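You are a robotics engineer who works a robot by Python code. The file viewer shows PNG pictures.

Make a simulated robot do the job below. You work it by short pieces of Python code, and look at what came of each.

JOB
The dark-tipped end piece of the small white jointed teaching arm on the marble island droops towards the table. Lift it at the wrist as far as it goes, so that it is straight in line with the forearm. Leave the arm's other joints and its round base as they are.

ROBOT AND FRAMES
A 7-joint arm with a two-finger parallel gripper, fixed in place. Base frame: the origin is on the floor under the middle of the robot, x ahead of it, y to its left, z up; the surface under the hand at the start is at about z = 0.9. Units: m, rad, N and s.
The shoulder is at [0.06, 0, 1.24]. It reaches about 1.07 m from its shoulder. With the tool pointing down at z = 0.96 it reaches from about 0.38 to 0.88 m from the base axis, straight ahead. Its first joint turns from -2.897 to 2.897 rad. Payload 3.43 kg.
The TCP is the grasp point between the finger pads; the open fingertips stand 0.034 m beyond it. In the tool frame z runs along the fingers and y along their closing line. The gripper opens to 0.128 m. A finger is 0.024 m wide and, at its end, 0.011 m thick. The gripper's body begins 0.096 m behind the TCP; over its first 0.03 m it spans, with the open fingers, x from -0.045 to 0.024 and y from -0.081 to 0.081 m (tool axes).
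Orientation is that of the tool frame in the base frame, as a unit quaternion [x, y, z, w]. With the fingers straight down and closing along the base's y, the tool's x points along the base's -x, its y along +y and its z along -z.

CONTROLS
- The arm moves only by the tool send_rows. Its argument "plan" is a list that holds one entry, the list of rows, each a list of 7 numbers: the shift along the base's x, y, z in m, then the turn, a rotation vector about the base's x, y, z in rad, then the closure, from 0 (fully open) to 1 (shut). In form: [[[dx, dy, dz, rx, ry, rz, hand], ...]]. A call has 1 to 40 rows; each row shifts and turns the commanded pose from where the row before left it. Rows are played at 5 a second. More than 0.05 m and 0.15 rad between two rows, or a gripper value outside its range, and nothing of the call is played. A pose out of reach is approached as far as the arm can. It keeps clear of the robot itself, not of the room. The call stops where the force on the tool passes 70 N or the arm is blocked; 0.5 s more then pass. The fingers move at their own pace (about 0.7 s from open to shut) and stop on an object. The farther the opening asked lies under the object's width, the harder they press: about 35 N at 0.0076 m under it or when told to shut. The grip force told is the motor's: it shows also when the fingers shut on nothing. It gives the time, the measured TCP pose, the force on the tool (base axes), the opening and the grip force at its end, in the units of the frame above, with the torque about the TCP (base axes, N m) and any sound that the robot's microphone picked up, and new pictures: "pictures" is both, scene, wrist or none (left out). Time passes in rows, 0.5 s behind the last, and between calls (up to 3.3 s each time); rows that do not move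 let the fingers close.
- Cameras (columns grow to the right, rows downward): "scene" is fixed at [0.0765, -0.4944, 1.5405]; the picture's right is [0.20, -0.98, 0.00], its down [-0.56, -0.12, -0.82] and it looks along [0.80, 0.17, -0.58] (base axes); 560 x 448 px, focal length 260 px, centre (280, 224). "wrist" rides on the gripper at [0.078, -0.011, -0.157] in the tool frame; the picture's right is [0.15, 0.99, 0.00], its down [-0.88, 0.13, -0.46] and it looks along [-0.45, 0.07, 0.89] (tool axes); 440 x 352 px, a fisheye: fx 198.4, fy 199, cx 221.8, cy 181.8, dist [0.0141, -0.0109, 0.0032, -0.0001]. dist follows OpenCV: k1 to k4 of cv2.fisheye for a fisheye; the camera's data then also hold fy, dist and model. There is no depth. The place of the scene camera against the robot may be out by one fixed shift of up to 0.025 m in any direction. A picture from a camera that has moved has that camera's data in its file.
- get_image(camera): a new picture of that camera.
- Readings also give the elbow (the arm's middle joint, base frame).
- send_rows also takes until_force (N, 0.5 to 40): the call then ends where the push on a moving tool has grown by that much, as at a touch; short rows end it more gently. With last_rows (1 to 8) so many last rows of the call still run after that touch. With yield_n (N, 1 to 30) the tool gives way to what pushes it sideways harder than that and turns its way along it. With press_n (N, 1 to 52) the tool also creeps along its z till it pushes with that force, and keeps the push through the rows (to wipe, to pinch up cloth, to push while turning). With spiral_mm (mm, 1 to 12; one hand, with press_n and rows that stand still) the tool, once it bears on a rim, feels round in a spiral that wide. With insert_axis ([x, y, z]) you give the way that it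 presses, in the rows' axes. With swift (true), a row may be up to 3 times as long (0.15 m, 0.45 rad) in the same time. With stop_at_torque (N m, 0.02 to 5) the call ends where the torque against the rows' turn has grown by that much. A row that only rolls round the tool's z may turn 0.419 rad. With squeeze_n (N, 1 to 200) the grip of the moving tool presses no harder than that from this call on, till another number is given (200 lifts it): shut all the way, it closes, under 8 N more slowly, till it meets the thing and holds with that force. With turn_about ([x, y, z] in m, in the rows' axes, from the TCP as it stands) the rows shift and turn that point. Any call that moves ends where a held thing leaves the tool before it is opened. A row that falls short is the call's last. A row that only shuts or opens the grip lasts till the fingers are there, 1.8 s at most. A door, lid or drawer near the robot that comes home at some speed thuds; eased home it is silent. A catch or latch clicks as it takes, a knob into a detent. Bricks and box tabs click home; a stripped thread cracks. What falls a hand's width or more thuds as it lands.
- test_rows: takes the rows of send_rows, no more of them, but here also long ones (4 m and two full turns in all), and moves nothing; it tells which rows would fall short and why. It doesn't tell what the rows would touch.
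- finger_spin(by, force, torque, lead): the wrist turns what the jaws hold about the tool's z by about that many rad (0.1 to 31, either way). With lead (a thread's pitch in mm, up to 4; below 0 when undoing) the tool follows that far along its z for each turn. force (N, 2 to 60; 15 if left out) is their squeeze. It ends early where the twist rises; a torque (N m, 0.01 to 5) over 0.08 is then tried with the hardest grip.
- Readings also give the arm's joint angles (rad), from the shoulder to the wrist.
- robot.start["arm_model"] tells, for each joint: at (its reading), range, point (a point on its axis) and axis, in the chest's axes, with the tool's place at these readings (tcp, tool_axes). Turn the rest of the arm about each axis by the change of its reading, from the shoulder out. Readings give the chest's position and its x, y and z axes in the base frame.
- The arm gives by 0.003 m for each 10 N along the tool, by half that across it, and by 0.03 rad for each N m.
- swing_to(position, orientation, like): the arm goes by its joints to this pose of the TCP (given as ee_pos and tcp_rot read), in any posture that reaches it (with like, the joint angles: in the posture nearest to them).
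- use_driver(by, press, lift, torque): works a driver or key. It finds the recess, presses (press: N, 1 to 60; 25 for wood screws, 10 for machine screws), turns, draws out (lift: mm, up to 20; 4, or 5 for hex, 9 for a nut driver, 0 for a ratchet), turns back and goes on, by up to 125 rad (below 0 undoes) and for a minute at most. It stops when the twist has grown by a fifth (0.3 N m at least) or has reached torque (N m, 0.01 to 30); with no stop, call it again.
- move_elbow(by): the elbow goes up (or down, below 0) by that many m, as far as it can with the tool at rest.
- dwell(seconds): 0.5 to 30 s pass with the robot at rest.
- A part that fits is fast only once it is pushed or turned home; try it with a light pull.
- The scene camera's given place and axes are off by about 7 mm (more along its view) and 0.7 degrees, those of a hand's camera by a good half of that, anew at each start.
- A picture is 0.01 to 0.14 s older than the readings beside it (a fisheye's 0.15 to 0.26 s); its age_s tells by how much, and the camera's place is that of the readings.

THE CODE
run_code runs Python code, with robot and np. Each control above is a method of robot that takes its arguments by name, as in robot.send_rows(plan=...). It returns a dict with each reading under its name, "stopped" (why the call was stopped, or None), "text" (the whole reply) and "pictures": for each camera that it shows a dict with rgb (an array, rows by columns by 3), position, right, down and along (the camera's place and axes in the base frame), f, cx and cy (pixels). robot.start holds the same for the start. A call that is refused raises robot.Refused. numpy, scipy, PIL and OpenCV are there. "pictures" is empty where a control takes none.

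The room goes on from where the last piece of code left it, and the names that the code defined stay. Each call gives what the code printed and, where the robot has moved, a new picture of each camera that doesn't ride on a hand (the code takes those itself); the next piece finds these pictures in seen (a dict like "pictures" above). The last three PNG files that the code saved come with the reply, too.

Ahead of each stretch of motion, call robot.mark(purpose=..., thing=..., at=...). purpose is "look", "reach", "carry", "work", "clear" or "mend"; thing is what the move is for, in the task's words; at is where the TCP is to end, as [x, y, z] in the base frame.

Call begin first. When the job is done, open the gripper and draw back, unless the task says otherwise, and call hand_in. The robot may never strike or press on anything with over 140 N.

Request:
begin()

```text
The code runs in /workdir/runs/start0.
time_s: 0.0
ee_pos: [0.5705, -0.2423, 1.2674]
tcp_rot: [0.0, 1.0, 0.0, 0.0]
contact_force: [0.4, 0.1, 0.3]
torque: [0.0, -0.02, 0.01]
grip_width: 0.1278
grip_force: 0.0
joint angles: [-0.389, 2.007, 1.356, 1.604, -2.023, -1.749, -1.304]
elbow: [0.4357, 0.1117, 1.4321]
chest position: [0.0614, 0.0002, 1.2401]
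chest axes: [[1.0, -0.0005, 0.0001], [0.0005, 1.0, 0.0], [-0.0001, 0.0, 1.0]]
at 0 s; pictures: scene
```

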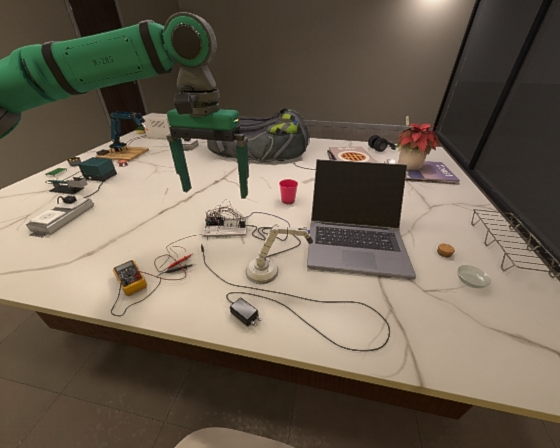

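```python
from PIL import Image
import numpy as np
print(robot.start.keys())
print(robot.start['arm_model'])
s=robot.get_image(camera='scene'); w=robot.get_image(camera='wrist')
print(s.keys()); print(s['text']); print(w['text'])
S=s['pictures']['scene']; W=w['pictures']['wrist']
print({k:v for k,v in S.items() if k!='rgb'}); print({k:v for k,v in W.items() if k!='rgb'})
def crop(P,box,sc,name):
    im=Image.fromarray(P['rgb']).crop(box); im=im.resize((int(im.width*sc),int(im.height*sc)),Image.LANCZOS); im.save(name)
crop(S,(220,200,340,300),8,'s_crop.png')
crop(W,(0,0,440,352),2.5,'w0.png')
crop(S,(0,0,560,448),2,'s0.png')
```

```text
dict_keys(['stopped', 'text', 'time_s', 'ee_pos', 'tcp_rot', 'contact_force', 'torque', 'grip_width', 'grip_force', 'joint angles', 'elbow', 'chest position', 'chest axes', 'pictures', 'arm_model'])
{'at': [-0.38973, 2.008, 1.35664, 1.60413, -2.02214, -1.74917, -1.30324], 'range': [[-2.86234, 2.86234], [-1.46608, 2.16421], [-2.56563, 2.56563], [0.03491, 2.56563], [-2.86234, 2.86234], [-2.00713, 2.00713], [-3.00197, 3.00197]], 'point': [[0.0001, 0.0, 0.1002], [0.0001, 0.0, 0.0002], [0.1093, 0.0449, 0.0554], [0.376, 0.1116, 0.192], [0.4424, 0.0072, 0.2314], [0.5105, -0.2415, 0.2781], [0.5106, -0.2415, 0.2081]], 'axis': [[-0.0001, 0.0, -1.0], [0.38, -0.925, 0.0], [0.838, 0.3443, 0.4233], [0.4634, -0.0393, -0.8853], [0.2601, -0.949, 0.1783], [-0.9644, -0.2644, -0.0004], [0.0006, -0.0007, -1.0]], 'slides': [False, False, False, False, False, False, False], 'tcp': [0.5107, -0.2416, 0.0271], 'tool_axes': [[-1.0, 0.0, -0.0006], [0.0, 1.0, -0.0007], [0.0006, -0.0007, -1.0]]}
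dict_keys(['stopped', 'text', 'taken', 'pictures'])
taken
taken
{'position': array([ 0.0765, -0.4944,  1.5405]), 'right': array([ 0.2048, -0.9788,  0.    ]), 'down': array([-0.5637, -0.118 , -0.8175]), 'along': array([ 0.8002,  0.1674, -0.5759]), 'f': 260.4, 'cx': 280.0, 'cy': 224.0, 'age_s': 0.055}
{'position': array([ 0.4922, -0.2529,  1.4248]), 'right': array([-1.458e-01,  9.893e-01,  2.000e-04]), 'down': array([0.8799, 0.1295, 0.4571]), 'along': array([ 0.4522,  0.0667, -0.8894]), 'f': 198.4, 'cx': 221.8, 'cy': 181.8, 'fy': 199.0, 'dist': array([ 0.0141, -0.0109,  0.0032, -0.0001]), 'model': 'fisheye', 'age_s': 0.226}
at 0 s; pictures: s_crop.png, w0.png, s0.png
```

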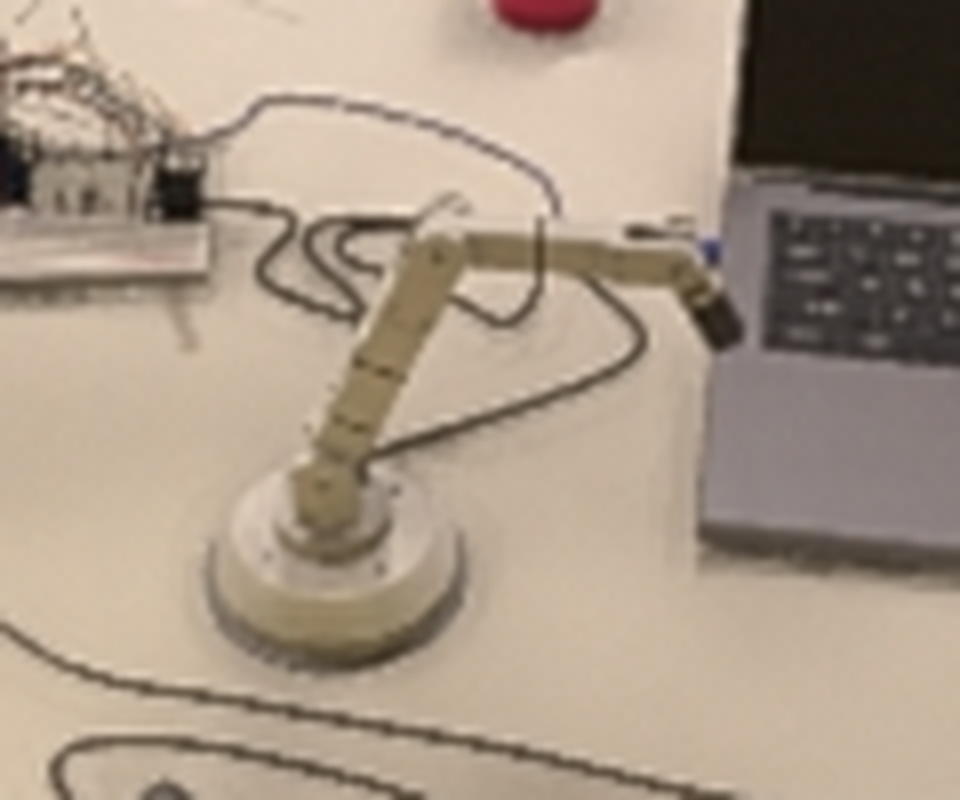

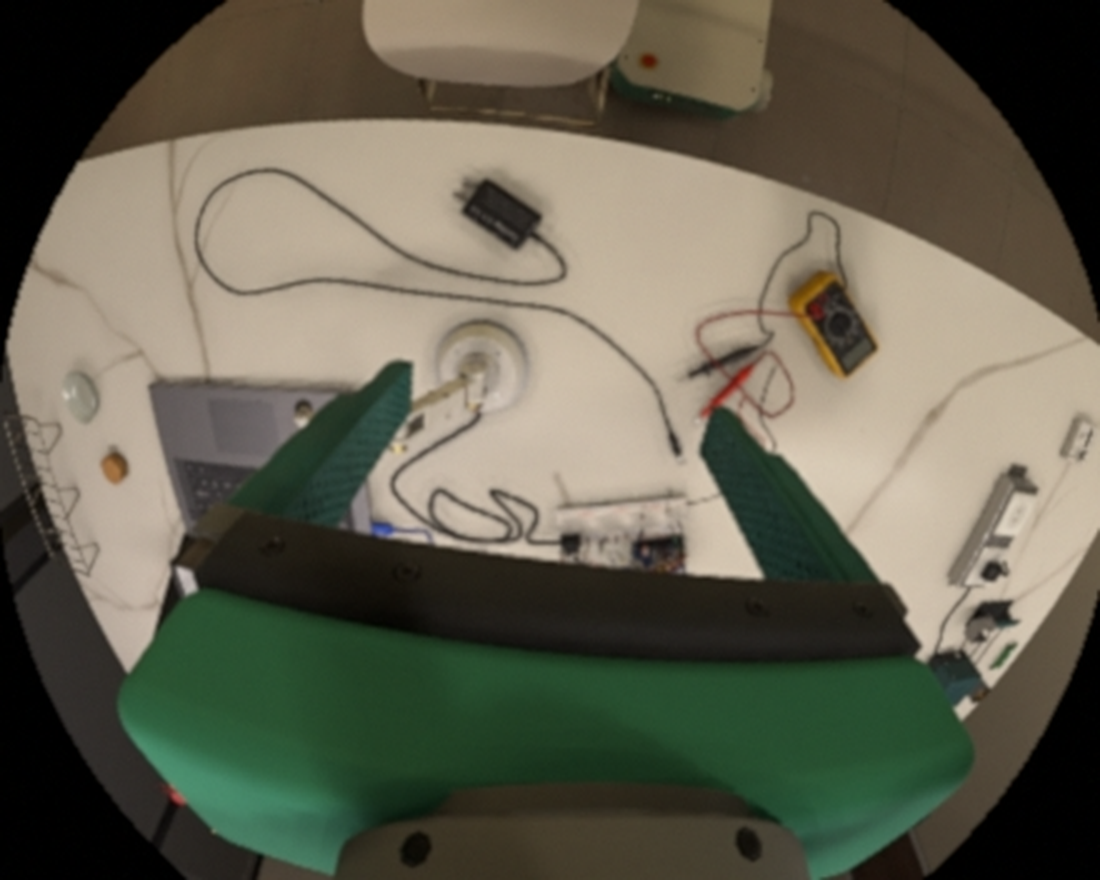

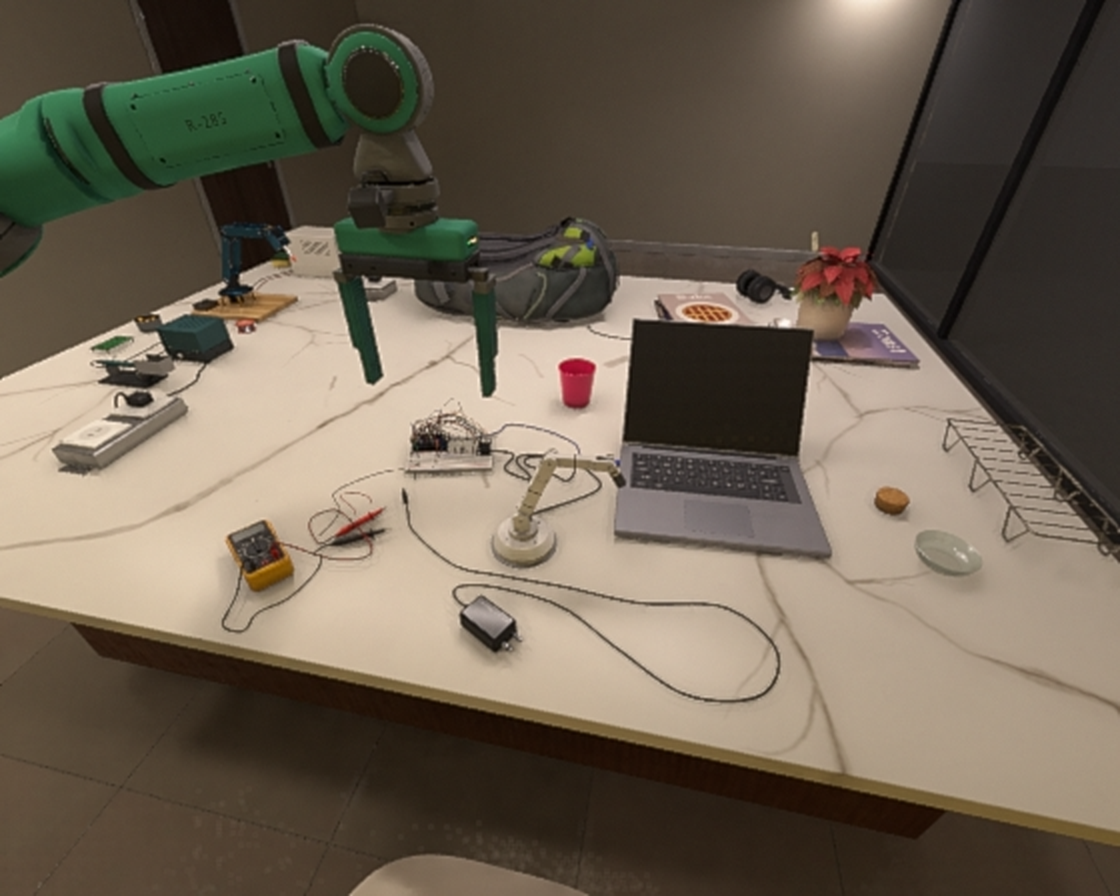

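```python
import cv2
def ray(P,u,v):
    if 'dist' in P:
        K=np.array([[P['f'],0,P['cx']],[0,P['fy'],P['cy']],[0,0,1]])
        xy=cv2.fisheye.undistortPoints(np.array([[[u,v]]],float),K,np.array(P['dist'],float))[0,0]
    else: xy=[(u-P['cx'])/P['f'],(v-P['cy'])/P['f']]
    d=xy[0]*P['right']+xy[1]*P['down']+P['along']; return np.array(P['position']),d/np.linalg.norm(d)
def proj(P,X):
    X=np.array(X,float)-P['position']; c=np.array([X@P['right'],X@P['down'],X@P['along']])
    if 'dist' in P:
        r=np.hypot(c[0],c[1]); th=np.arctan2(r,c[2]); k=P['dist']
        td=th*(1+k[0]*th**2+k[1]*th**4+k[2]*th**6+k[3]*th**8)
        return np.array([P['cx']+P['f']*td*c[0]/r,P['cy']+P['fy']*td*c[1]/r])
    return np.array([P['cx']+P['f']*c[0]/c[2],P['cy']+P['f']*c[1]/c[2]])
def tri(*obs):
    A=np.zeros((3,3));b=np.zeros(3);rs=[]
    for P,u,v in obs:
        o,d=ray(P,u,v);M=np.eye(3)-np.outer(d,d);A+=M;b+=M@o;rs.append((o,M))
    X=np.linalg.solve(A,b);return X.round(4),[round(np.linalg.norm(M@(X-o)),4) for o,M in rs]
def onz(P,u,v,z):
    o,d=ray(P,u,v);return (o+d*(z-o[2])/d[2]).round(4)
def avg(cam,n=10):
    L=[robot.get_image(camera=cam)['pictures'][cam] for i in range(n)]
    P=dict(L[-1]);P['rgb']=np.mean([l['rgb'].astype(float) for l in L],0).round().astype(np.uint8);return P
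S0=avg('scene');W0=avg('wrist')
crop(S0,(240,210,330,290),12,'s_crop.png')
crop(W0,(100,110,230,220),8,'w_crop.png')
print('charger',tri((S0,244,309),(W0,200,85)))
print('laptop corner',tri((S0,414.5,275),(W0,61,154)))
print('cookie',tri((S0,446,249),(W0,45,186)))
print('plug',tri((S0,202.5,248),(W0,270,177)))
print('shoulder',tri((S0,260.5,261),(W0,190,148)))
print('tip',tri((S0,310,240),(W0,121,164)))
```

```text
charger (array([ 0.4944, -0.3053,  0.9404]), [np.float64(0.0012), np.float64(0.0012)])
laptop corner (array([ 0.7348, -0.7894,  0.9172]), [np.float64(0.0125), np.float64(0.0125)])
cookie (array([ 0.8779, -0.9196,  0.9276]), [np.float64(0.0131), np.float64(0.0131)])
plug (array([ 0.6995, -0.0896,  0.9505]), [np.float64(0.0009), np.float64(0.0009)])
shoulder (array([ 0.6434, -0.3102,  0.9805]), [np.float64(0.0042), np.float64(0.0042)])
tip (array([ 0.6724, -0.4536,  1.0605]), [np.float64(0.0074), np.float64(0.0074)])
at 0 s; pictures: s_crop.png, w_crop.png
```

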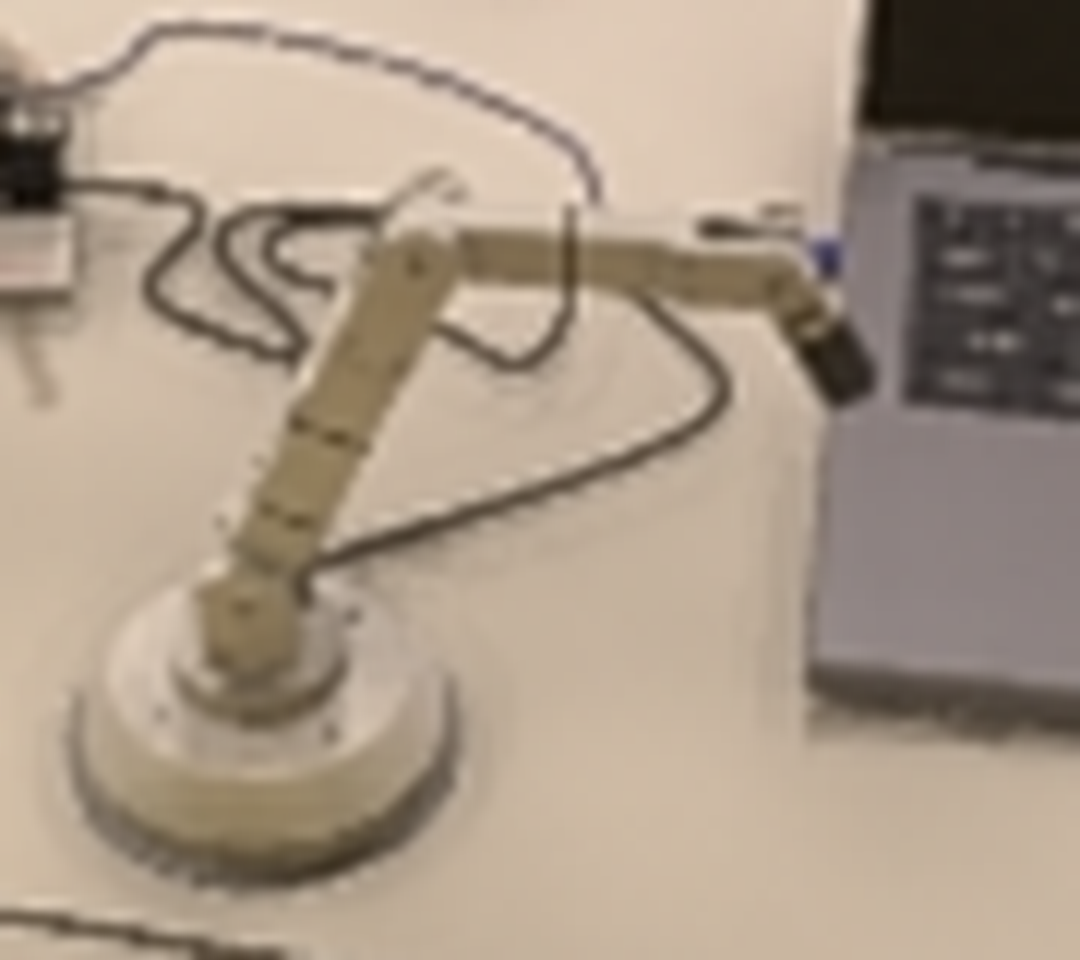

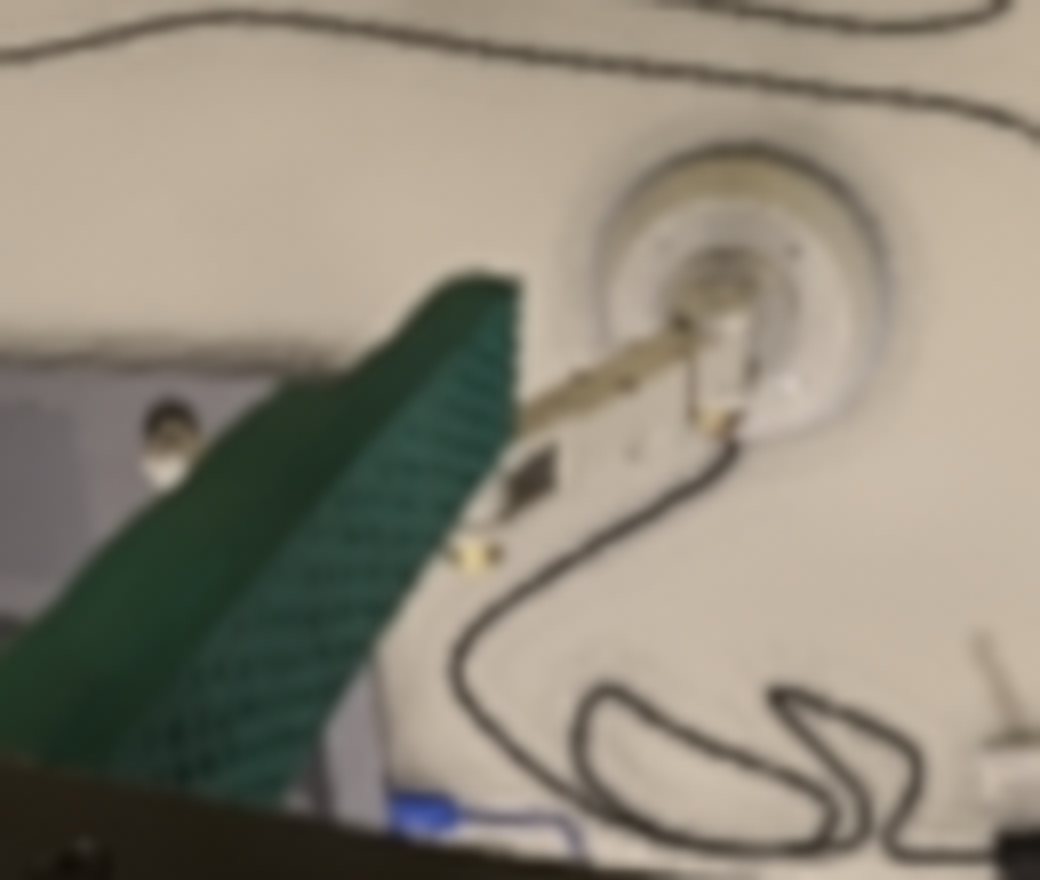

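```python
from scipy.spatial.transform import Rotation as R
st=robot.start
cur_p=np.array(st['ee_pos']);cur_R=R.from_quat(st['tcp_rot'])
def rows_to(p0,R0,p1,R1,hand,n=None,step=0.03,astep=0.12,ease=False):
    dp=np.array(p1)-p0;rv=(R1*R0.inv()).as_rotvec()
    if n is None:n=int(max(1,np.ceil(np.linalg.norm(dp)/step),np.ceil(np.linalg.norm(rv)/astep)))
    w=np.ones(n)
    if ease and n>=4: w[0]=w[-1]=0.5
    w/=w.sum()
    return [[*map(float,dp*k),*map(float,rv*k),float(hand)] for k in w]
az=np.radians(-79)
def frame(az,tilt,side):
    f=np.array([np.cos(az),np.sin(az),0]);up=np.array([0,0,1.]);ax=np.cross(f,up)
    x=f*side;z=-up;y=np.cross(z,x)
    return R.from_rotvec(ax*tilt)*R.from_matrix(np.c_[x,y,z])
for side in (1,-1):
  for t0 in (-25,-15,-5):
    Ra=frame(az,np.radians(t0),side);Rb=frame(az,np.radians(t0+55),side)
    pa=np.array([0.67,-0.45,1.06]);pb=np.array([0.673,-0.465,1.09])
    rows=rows_to(cur_p,cur_R,pa,Ra,0,n=15)+rows_to(pa,Ra,pb,Rb,0,n=8)
    r=robot.test_rows(plan=[rows]);print(side,t0,r['text'])
```

```text
1 -25 would fall short: row 15 (row 15: the arm is stretched; short by 0.014 m and 0.07 rad; another posture of the arm reaches the last pose)
1 -15 every row is in reach
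1 -5 every row is in reach
-1 -25 would fall short: row 15 (row 15: joint 6 at its end (1 is at the shoulder); short by 0.02 m and 0.087 rad; another posture of the arm reaches the last pose)
-1 -15 every row is in reach
-1 -5 every row is in reach
at 0 s; pictures: scene
```

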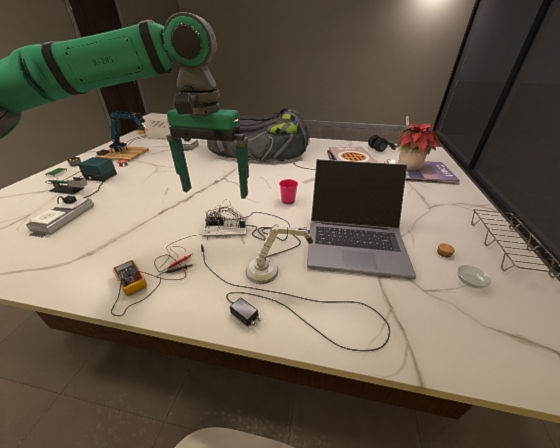

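```python
def state(r):
    global cur_p,cur_R,last
    last=r;print(r['text'])
cmd_p=cur_p.copy();cmd_R=cur_R
def go(p,Rr,hand,n=None,step=0.03,astep=0.12,**kw):
    global cmd_p,cmd_R,last
    rows=rows_to(cmd_p,cmd_R,p,Rr,hand,n=n,step=step,astep=astep,ease=True)
    r=robot.send_rows(plan=[rows],**kw);last=r;print(r['text'])
    cmd_p=np.array(p,float);cmd_R=Rr
    return r
Rg=frame(az,np.radians(-12),1)
rv=(Rg*cur_R.inv()).as_rotvec();print(rv)
R1=R.from_rotvec(rv*0.62)*cur_R
p1=np.array([0.63,-0.385,1.205])
robot.mark(purpose='reach',thing='dark-tipped end piece of the teaching arm',at=[0.67,-0.45,1.065])
r=go(p1,R1,0.0,n=9)
W1=avg('wrist');S1=avg('scene')
crop(W1,(0,0,440,352),2.5,'w1.png')
```

```text
[ 0.18451953 -0.15210616  1.75558605]
time_s: 2.6
ee_pos: [0.6268, -0.3876, 1.2049]
tcp_rot: [-0.516, 0.854, 0.054, 0.047]
contact_force: [-0.2, 0.8, -0.7]
torque: [0.02, 0.0, -0.02]
grip_width: 0.1278
grip_force: 0.1
joint angles: [0.089, 1.979, 1.681, 1.138, -1.915, -1.77, -2.297]
elbow: [0.4543, -0.077, 1.4072]
joints allow a turn about the tool's z of: [5.236, -0.698]
chest position: [0.0595, 0.001, 1.2403]
chest axes: [[1.0, -0.0012, 0.0001], [0.0012, 1.0, 0.0], [-0.0001, 0.0, 1.0]]
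at 3 s; pictures: scene, w1.png
```

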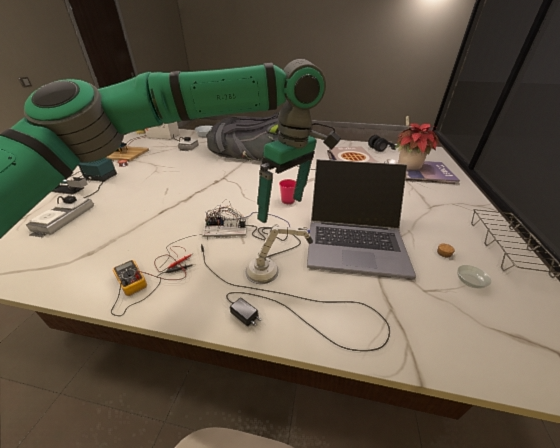

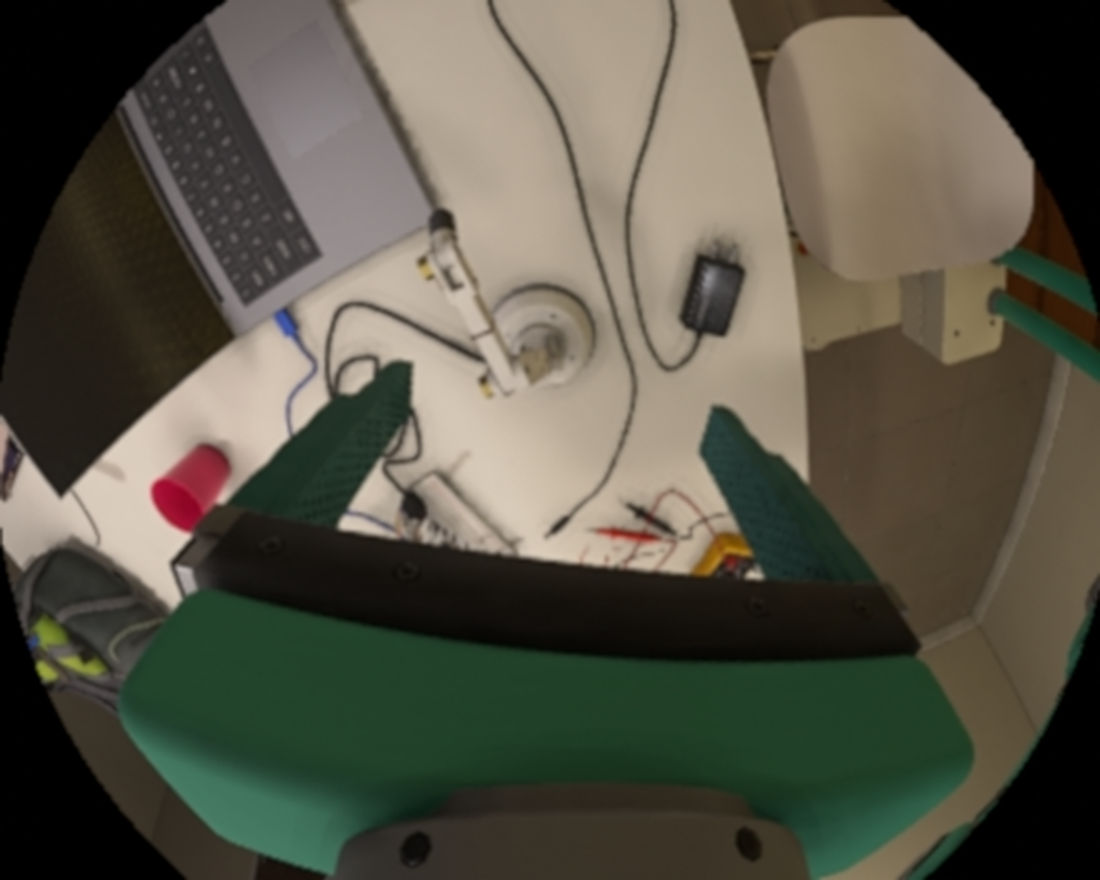

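```python
def cropg(P,box,sc,name,pts=None,grid=10):
    from PIL import ImageDraw
    im=Image.fromarray(P['rgb']).crop(box); im=im.resize((int(im.width*sc),int(im.height*sc)),Image.BICUBIC)
    d=ImageDraw.Draw(im)
    for u in range(-(-box[0]//grid)*grid,box[2],grid):
        x=(u+0.5-box[0])*sc; d.line([(x,0),(x,8)],fill=(0,0,255)); d.text((x+2,8),str(u),fill=(0,0,255))
    for v in range(-(-box[1]//grid)*grid,box[3],grid):
        y=(v+0.5-box[1])*sc; d.line([(0,y),(8,y)],fill=(0,0,255)); d.text((10,y-4),str(v),fill=(0,0,255))
    if pts is not None:
        for X in pts:
            u,v=proj(P,X); x=(u+0.5-box[0])*sc;y=(v+0.5-box[1])*sc; d.ellipse([x-3,y-3,x+3,y+3],fill=(255,0,0))
    im.save(name)
cropg(W1,(150,70,250,170),10,'w1c.png')
print({k:v for k,v in W1.items() if k!='rgb'})
print(last.keys())
```

```text
{'position': array([ 0.5976, -0.4833,  1.3498]), 'right': array([-0.9437,  0.33  ,  0.0232]), 'down': array([0.2823, 0.7669, 0.5762]), 'along': array([ 0.1723,  0.5504, -0.8169]), 'f': 198.4, 'cx': 221.8, 'cy': 181.8, 'fy': 199.0, 'dist': array([ 0.0141, -0.0109,  0.0032, -0.0001]), 'model': 'fisheye', 'age_s': 0.21}
dict_keys(['stopped', 'text', 'time_s', 'ee_pos', 'tcp_rot', 'contact_force', 'torque', 'grip_width', 'grip_force', 'joint angles', 'elbow', "joints allow a turn about the tool's z of", 'chest position', 'chest axes', 'pictures'])
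at 3 s; pictures: w1c.png
```

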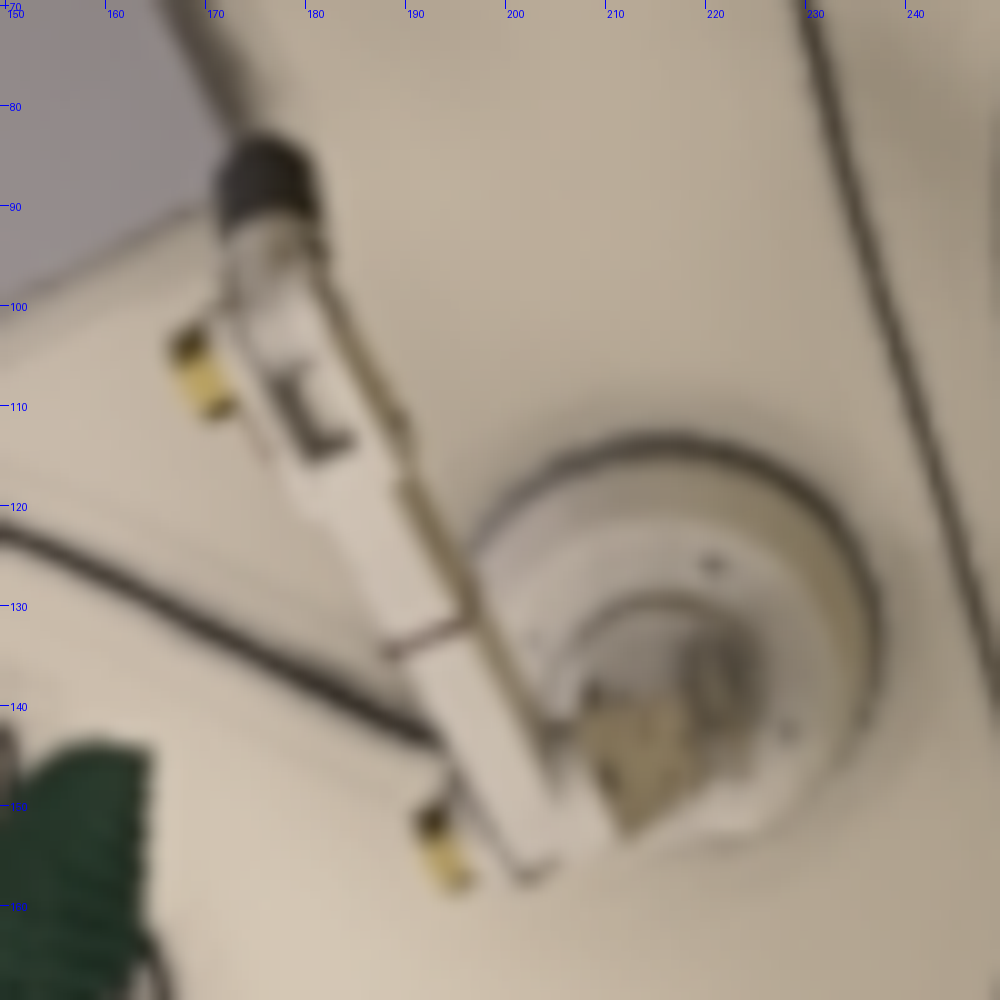

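```python
cropg(W0,(110,120,210,200),10,'w0c.png')
cropg(S0,(255,215,325,285),14,'s0c.png')
print('elbow pot',tri((W0,158.7,178.6),(W1,194,154.5)))
print('tip',tri((W0,120.8,162),(W1,176,87.5)))
print('tip S',tri((S0,309.5,240),(W1,176,87.5)))
print('screw',tri((W0,198.8,140.8),(W1,228.2,142.5)),tri((W0,183,140),(W1,220.8,126)))
print('screw S',tri((S0,253,269),(W1,228.2,142.5)),tri((S0,267,270.7),(W1,220.8,126)))
print('wrist pin',tri((S0,304,233.4),(W1,183,101)))
print('elbow pin',tri((S0,274.2,231.4),(W1,210.3,147)))
```

```text
elbow pot (array([ 0.6837, -0.3574,  1.0666]), [np.float64(0.0022), np.float64(0.0022)])
tip (array([ 0.6747, -0.4636,  1.0293]), [np.float64(0.0017), np.float64(0.0017)])
tip S (array([ 0.6623, -0.4624,  1.0753]), [np.float64(0.0046), np.float64(0.0046)])
screw (array([ 0.6381, -0.2931,  0.9164]), [np.float64(0.0011), np.float64(0.0011)]) (array([ 0.6419, -0.3365,  0.9121]), [np.float64(0.0017), np.float64(0.0017)])
screw S (array([ 0.6354, -0.2981,  0.948 ]), [np.float64(0.0086), np.float64(0.0086)]) (array([ 0.6374, -0.3421,  0.9494]), [np.float64(0.0071), np.float64(0.0071)])
wrist pin (array([ 0.655 , -0.4453,  1.1014]), [np.float64(0.0037), np.float64(0.0037)])
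elbow pin (array([ 0.6478, -0.3657,  1.0973]), [np.float64(0.0084), np.float64(0.0084)])
at 3 s; pictures: w0c.png, s0c.png
```

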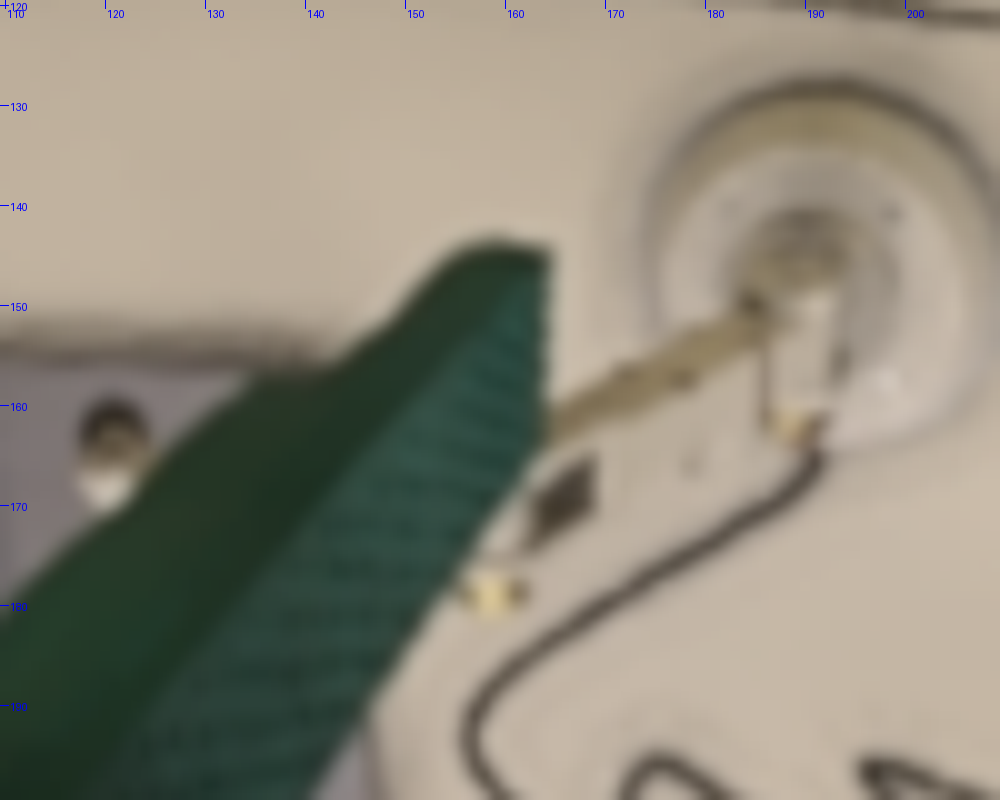

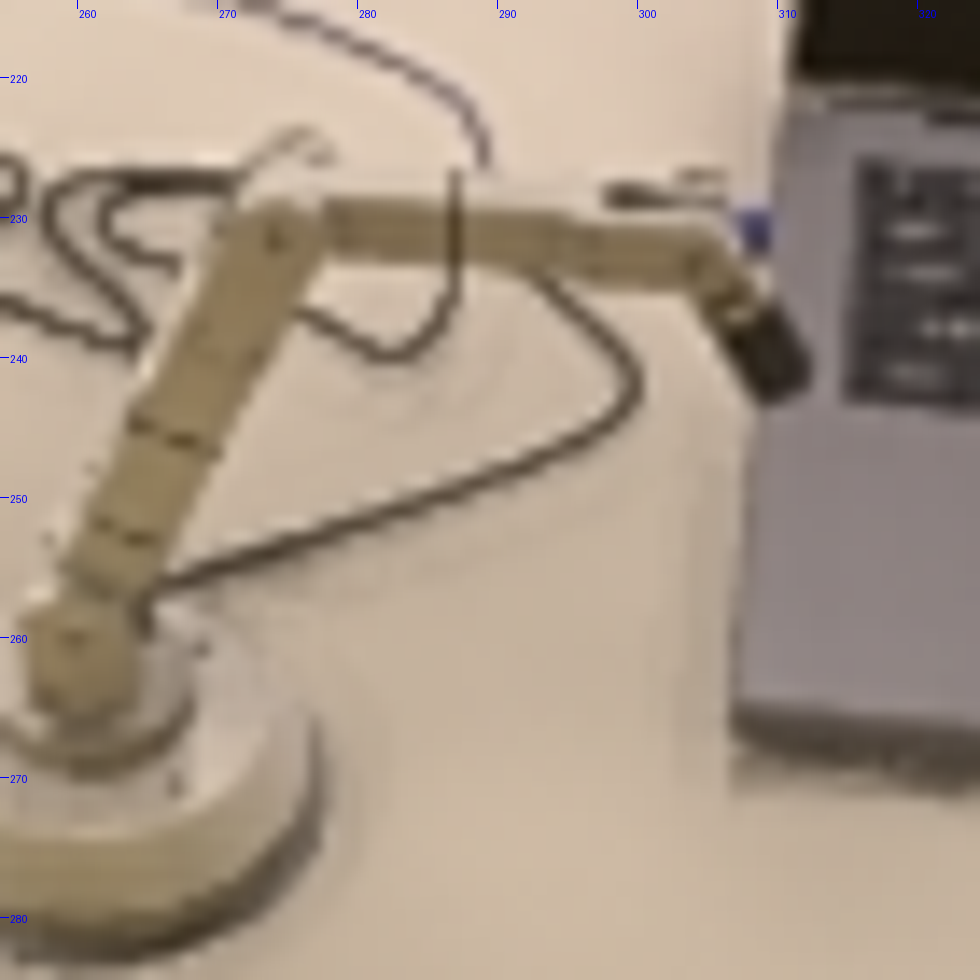

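```python
for z in (1.075,):
    a=onz(W1,201,151,z);b=onz(W1,178,106,z);print(a,b,np.degrees(np.arctan2(*(b-a)[1::-1])))
    a=onz(W1,192.5,133.3,z);print(a)
def tool(r): return np.array(r['ee_pos']),R.from_quat(r['tcp_rot'])
r1=last
def fingertips(r):
    p,Rr=tool(r);w=r['grip_width']/2
    return [p+Rr.apply([sx*0.008,s*(w+o),0.034]) for s in(1,-1) for sx in (1,-1) for o in (0,0.011)]
cropg(S0,(165,160,265,210),10,'a.png',fingertips(robot.start))
cropg(S1,(240,170,300,235),14,'b.png',fingertips(r1))
cropg(W1,(140,120,320,200),6,'c.png',fingertips(r1))
```

```text
[ 0.6665 -0.3638  1.075 ] [ 0.6704 -0.4415  1.075 ] -87.12656150240646
[ 0.6673 -0.3954  1.075 ]
at 3 s; pictures: a.png, b.png, c.png
```

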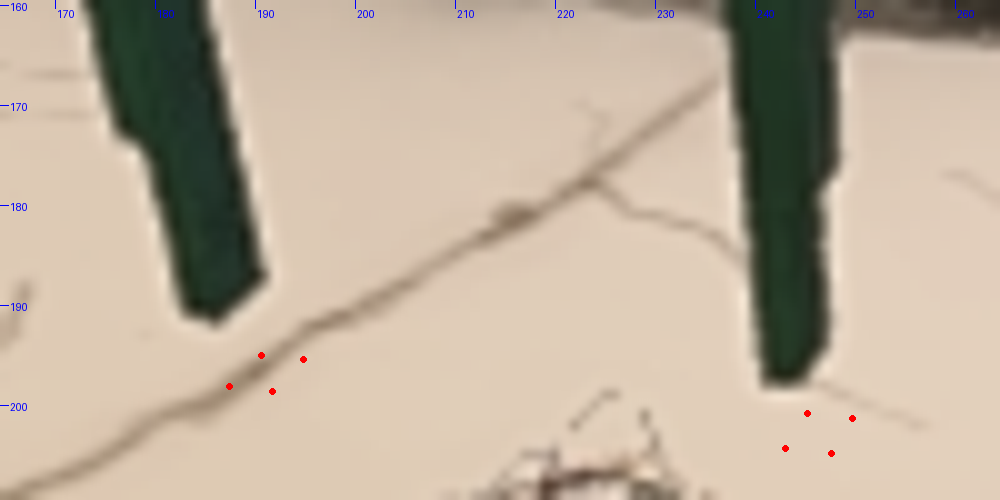

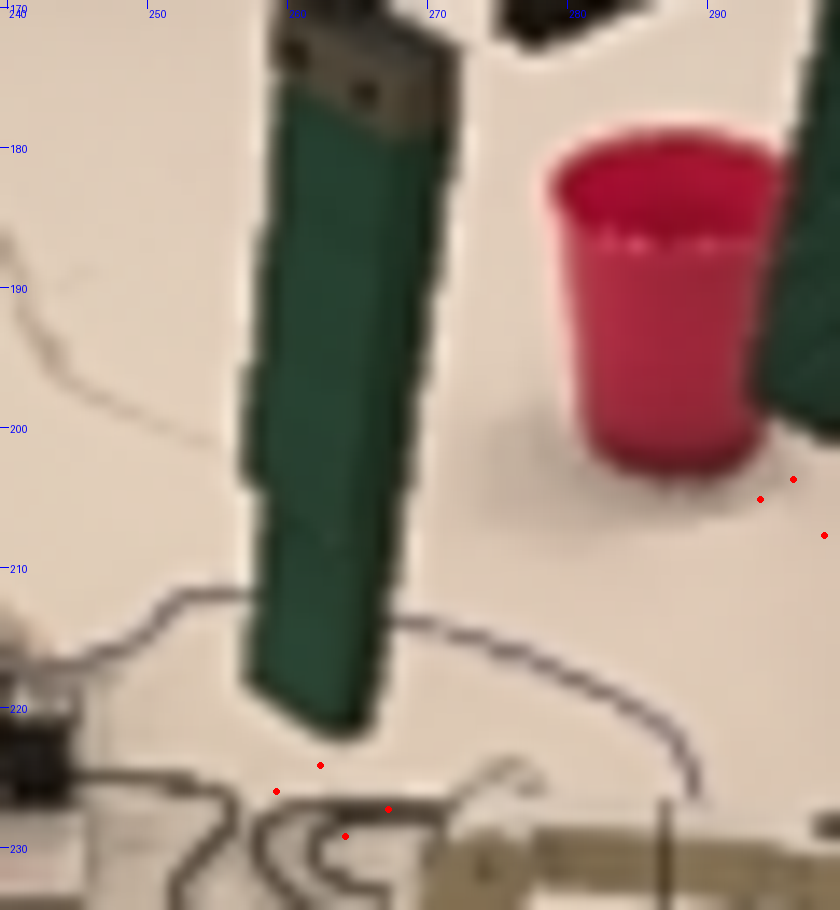

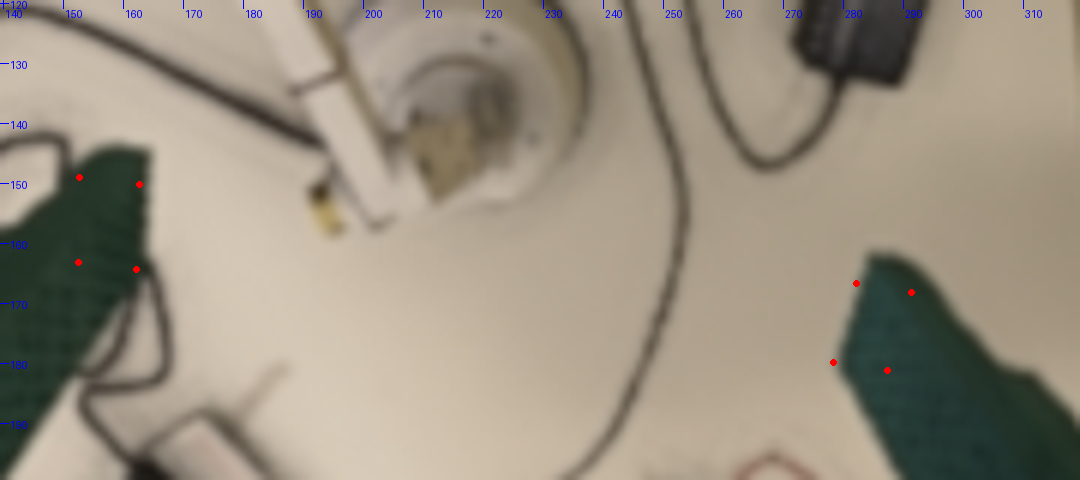

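```python
az=np.radians(-87)
Rg=frame(az,np.radians(-12),1)
tip=np.array([0.673,-0.462,1.04])
p2=tip-Rg.apply([0,0,0.085])
rows=rows_to(cmd_p,cmd_R,p2,Rg,0.45,n=8,ease=True)
t=robot.test_rows(plan=[rows+rows_to(p2,Rg,tip+[0,0,0.015],Rg,0.45,n=3)+rows_to(tip+[0,0,0.015],Rg,tip+[0,0.0,0.04],frame(az,np.radians(43),1),0.45,n=8)]);print(t['text'],p2)
if 'every row' in t['text']:
    r2=go(p2,Rg,0.45,n=8)
    W2=avg('wrist');S2=avg('scene')
    crop(W2,(0,0,440,352),2.5,'w2.png')
    cropg(W2,(170,90,280,220),8,'w2c.png')
```

```text
every row is in reach [ 0.67392491 -0.47964827  1.12314255]
time_s: 5.0
ee_pos: [0.6762, -0.478, 1.1239]
tcp_rot: [0.721, -0.685, -0.074, -0.072]
contact_force: [0.0, -0.1, 0.3]
torque: [-0.03, 0.02, 0.01]
grip_width: 0.07
grip_force: 0.1
joint angles: [0.588, 1.763, 1.85, 0.264, -1.754, -1.845, -2.438]
elbow: [0.3968, -0.2691, 1.3124]
joints allow a turn about the tool's z of: [5.411, -0.524]
chest position: [0.0599, -0.0002, 1.2407]
chest axes: [[1.0, 0.0001, 0.0001], [-0.0001, 1.0, 0.0001], [-0.0001, -0.0001, 1.0]]
at 5 s; pictures: scene, w2.png, w2c.png
```

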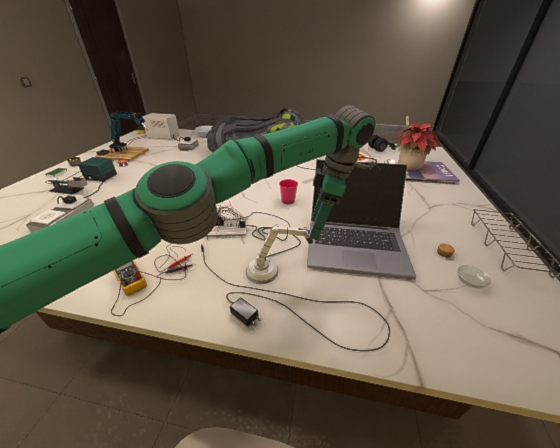

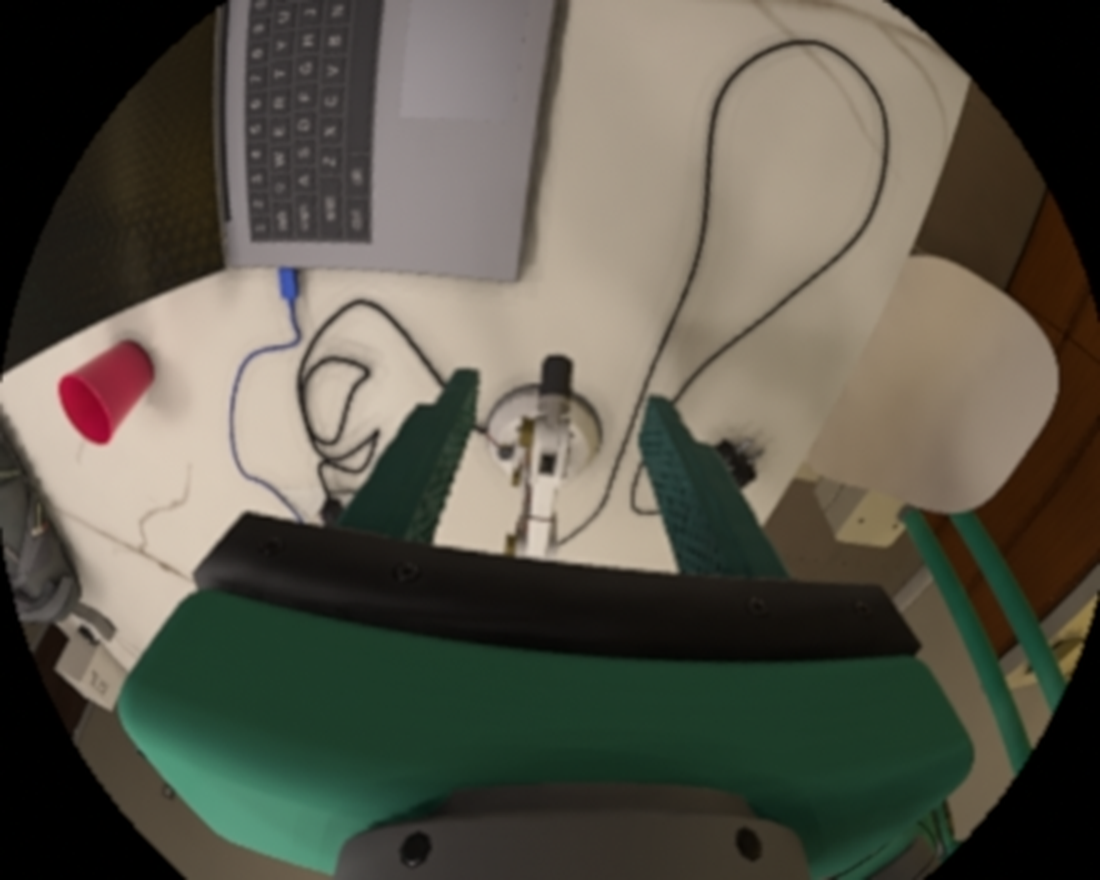

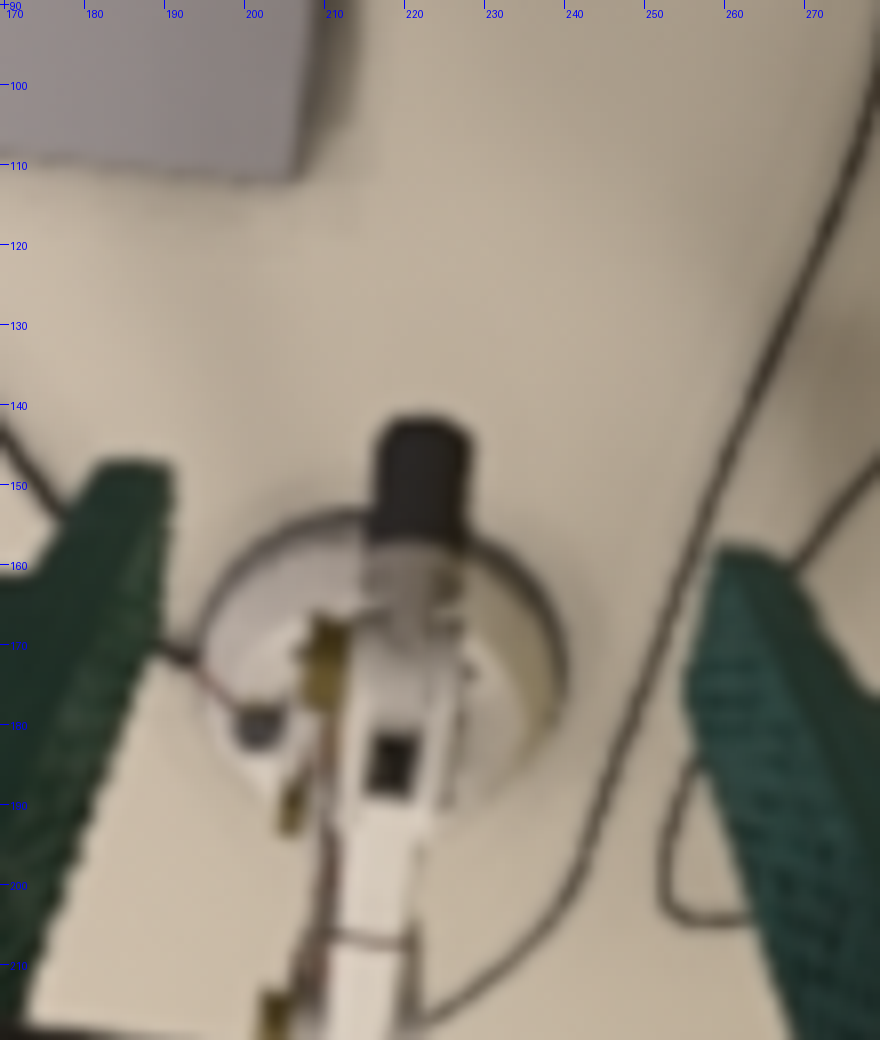

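```python
cropg(W2,(195,130,245,225),11,'a.png',grid=5)
cropg(S2,(270,195,350,260),13,'b.png',grid=5)
cropg(W1,(160,75,220,165),11,'c.png',grid=5)
print({k:v for k,v in W2.items() if k!='rgb'})
```

```text
{'position': array([ 0.6919, -0.5854,  1.2605]), 'right': array([-0.9807, -0.1932, -0.0298]), 'down': array([-0.1687,  0.7594,  0.6284]), 'along': array([-0.0988,  0.6213, -0.7773]), 'f': 198.4, 'cx': 221.8, 'cy': 181.8, 'fy': 199.0, 'dist': array([ 0.0141, -0.0109,  0.0032, -0.0001]), 'model': 'fisheye', 'age_s': 0.211}
at 5 s; pictures: a.png, b.png, c.png
```

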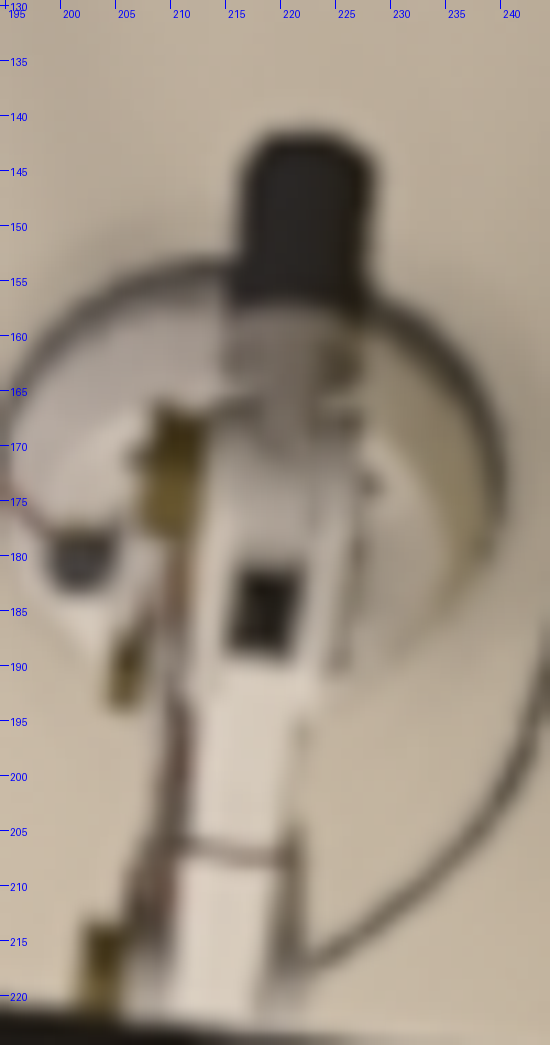

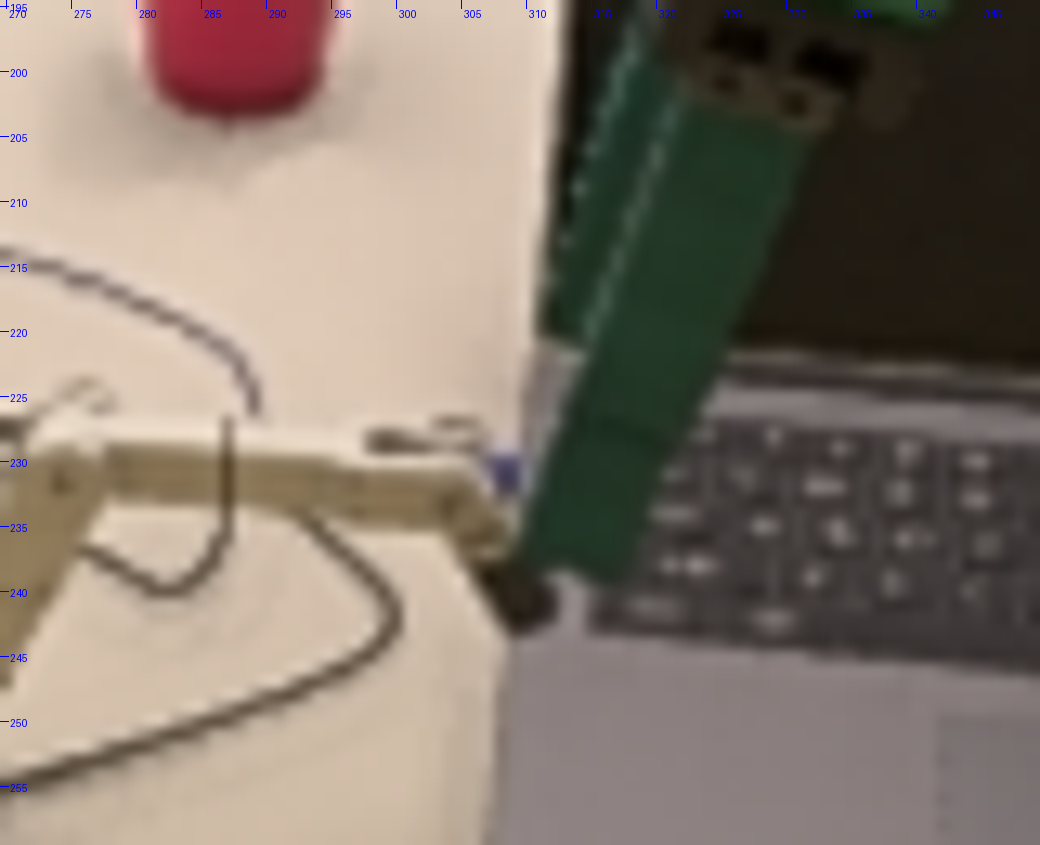

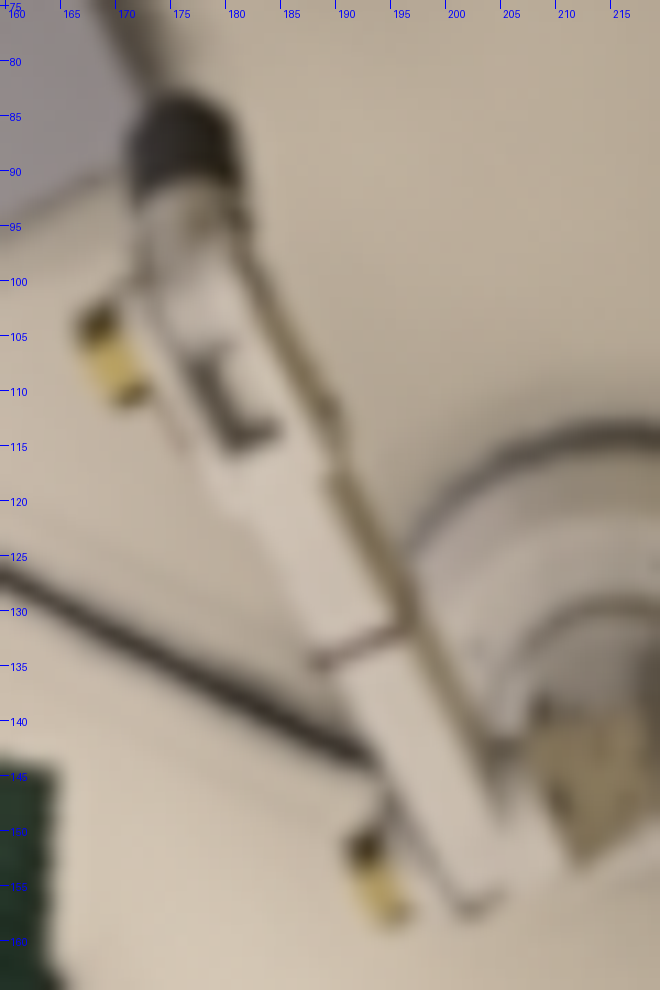

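```python
def projN(P,X):
    X=np.asarray(X,float)-P['position']; c=np.stack([X@P['right'],X@P['down'],X@P['along']],-1)
    if 'dist' in P:
        r=np.hypot(c[...,0],c[...,1])+1e-12; th=np.arctan2(r,c[...,2]); k=P['dist']
        td=th*(1+k[0]*th**2+k[1]*th**4+k[2]*th**6+k[3]*th**8)
        return np.stack([P['cx']+P['f']*td*c[...,0]/r,P['cy']+P['fy']*td*c[...,1]/r],-1)
    return np.stack([P['cx']+P['f']*c[...,0]/c[...,2],P['cy']+P['f']*c[...,1]/c[...,2]],-1)
def rect(P,z,res=0.0015):
    xs=np.arange(1.1,0.35,-res);ys=np.arange(0.0,-0.8,-res)
    X,Y=np.meshgrid(xs,ys,indexing='ij');G=np.stack([X,Y,np.full_like(X,z)],-1)
    uv=projN(P,G).astype(np.float32)
    return cv2.remap(P['rgb'],uv[...,0],uv[...,1],cv2.INTER_CUBIC)
ims=[rect(P,0.90) for P in (W0,W1,W2,S0)]
Image.fromarray(np.vstack([np.hstack(ims[:2]),np.hstack(ims[2:])])).save('r.png')
```

```text
at 5 s; pictures: r.png
```

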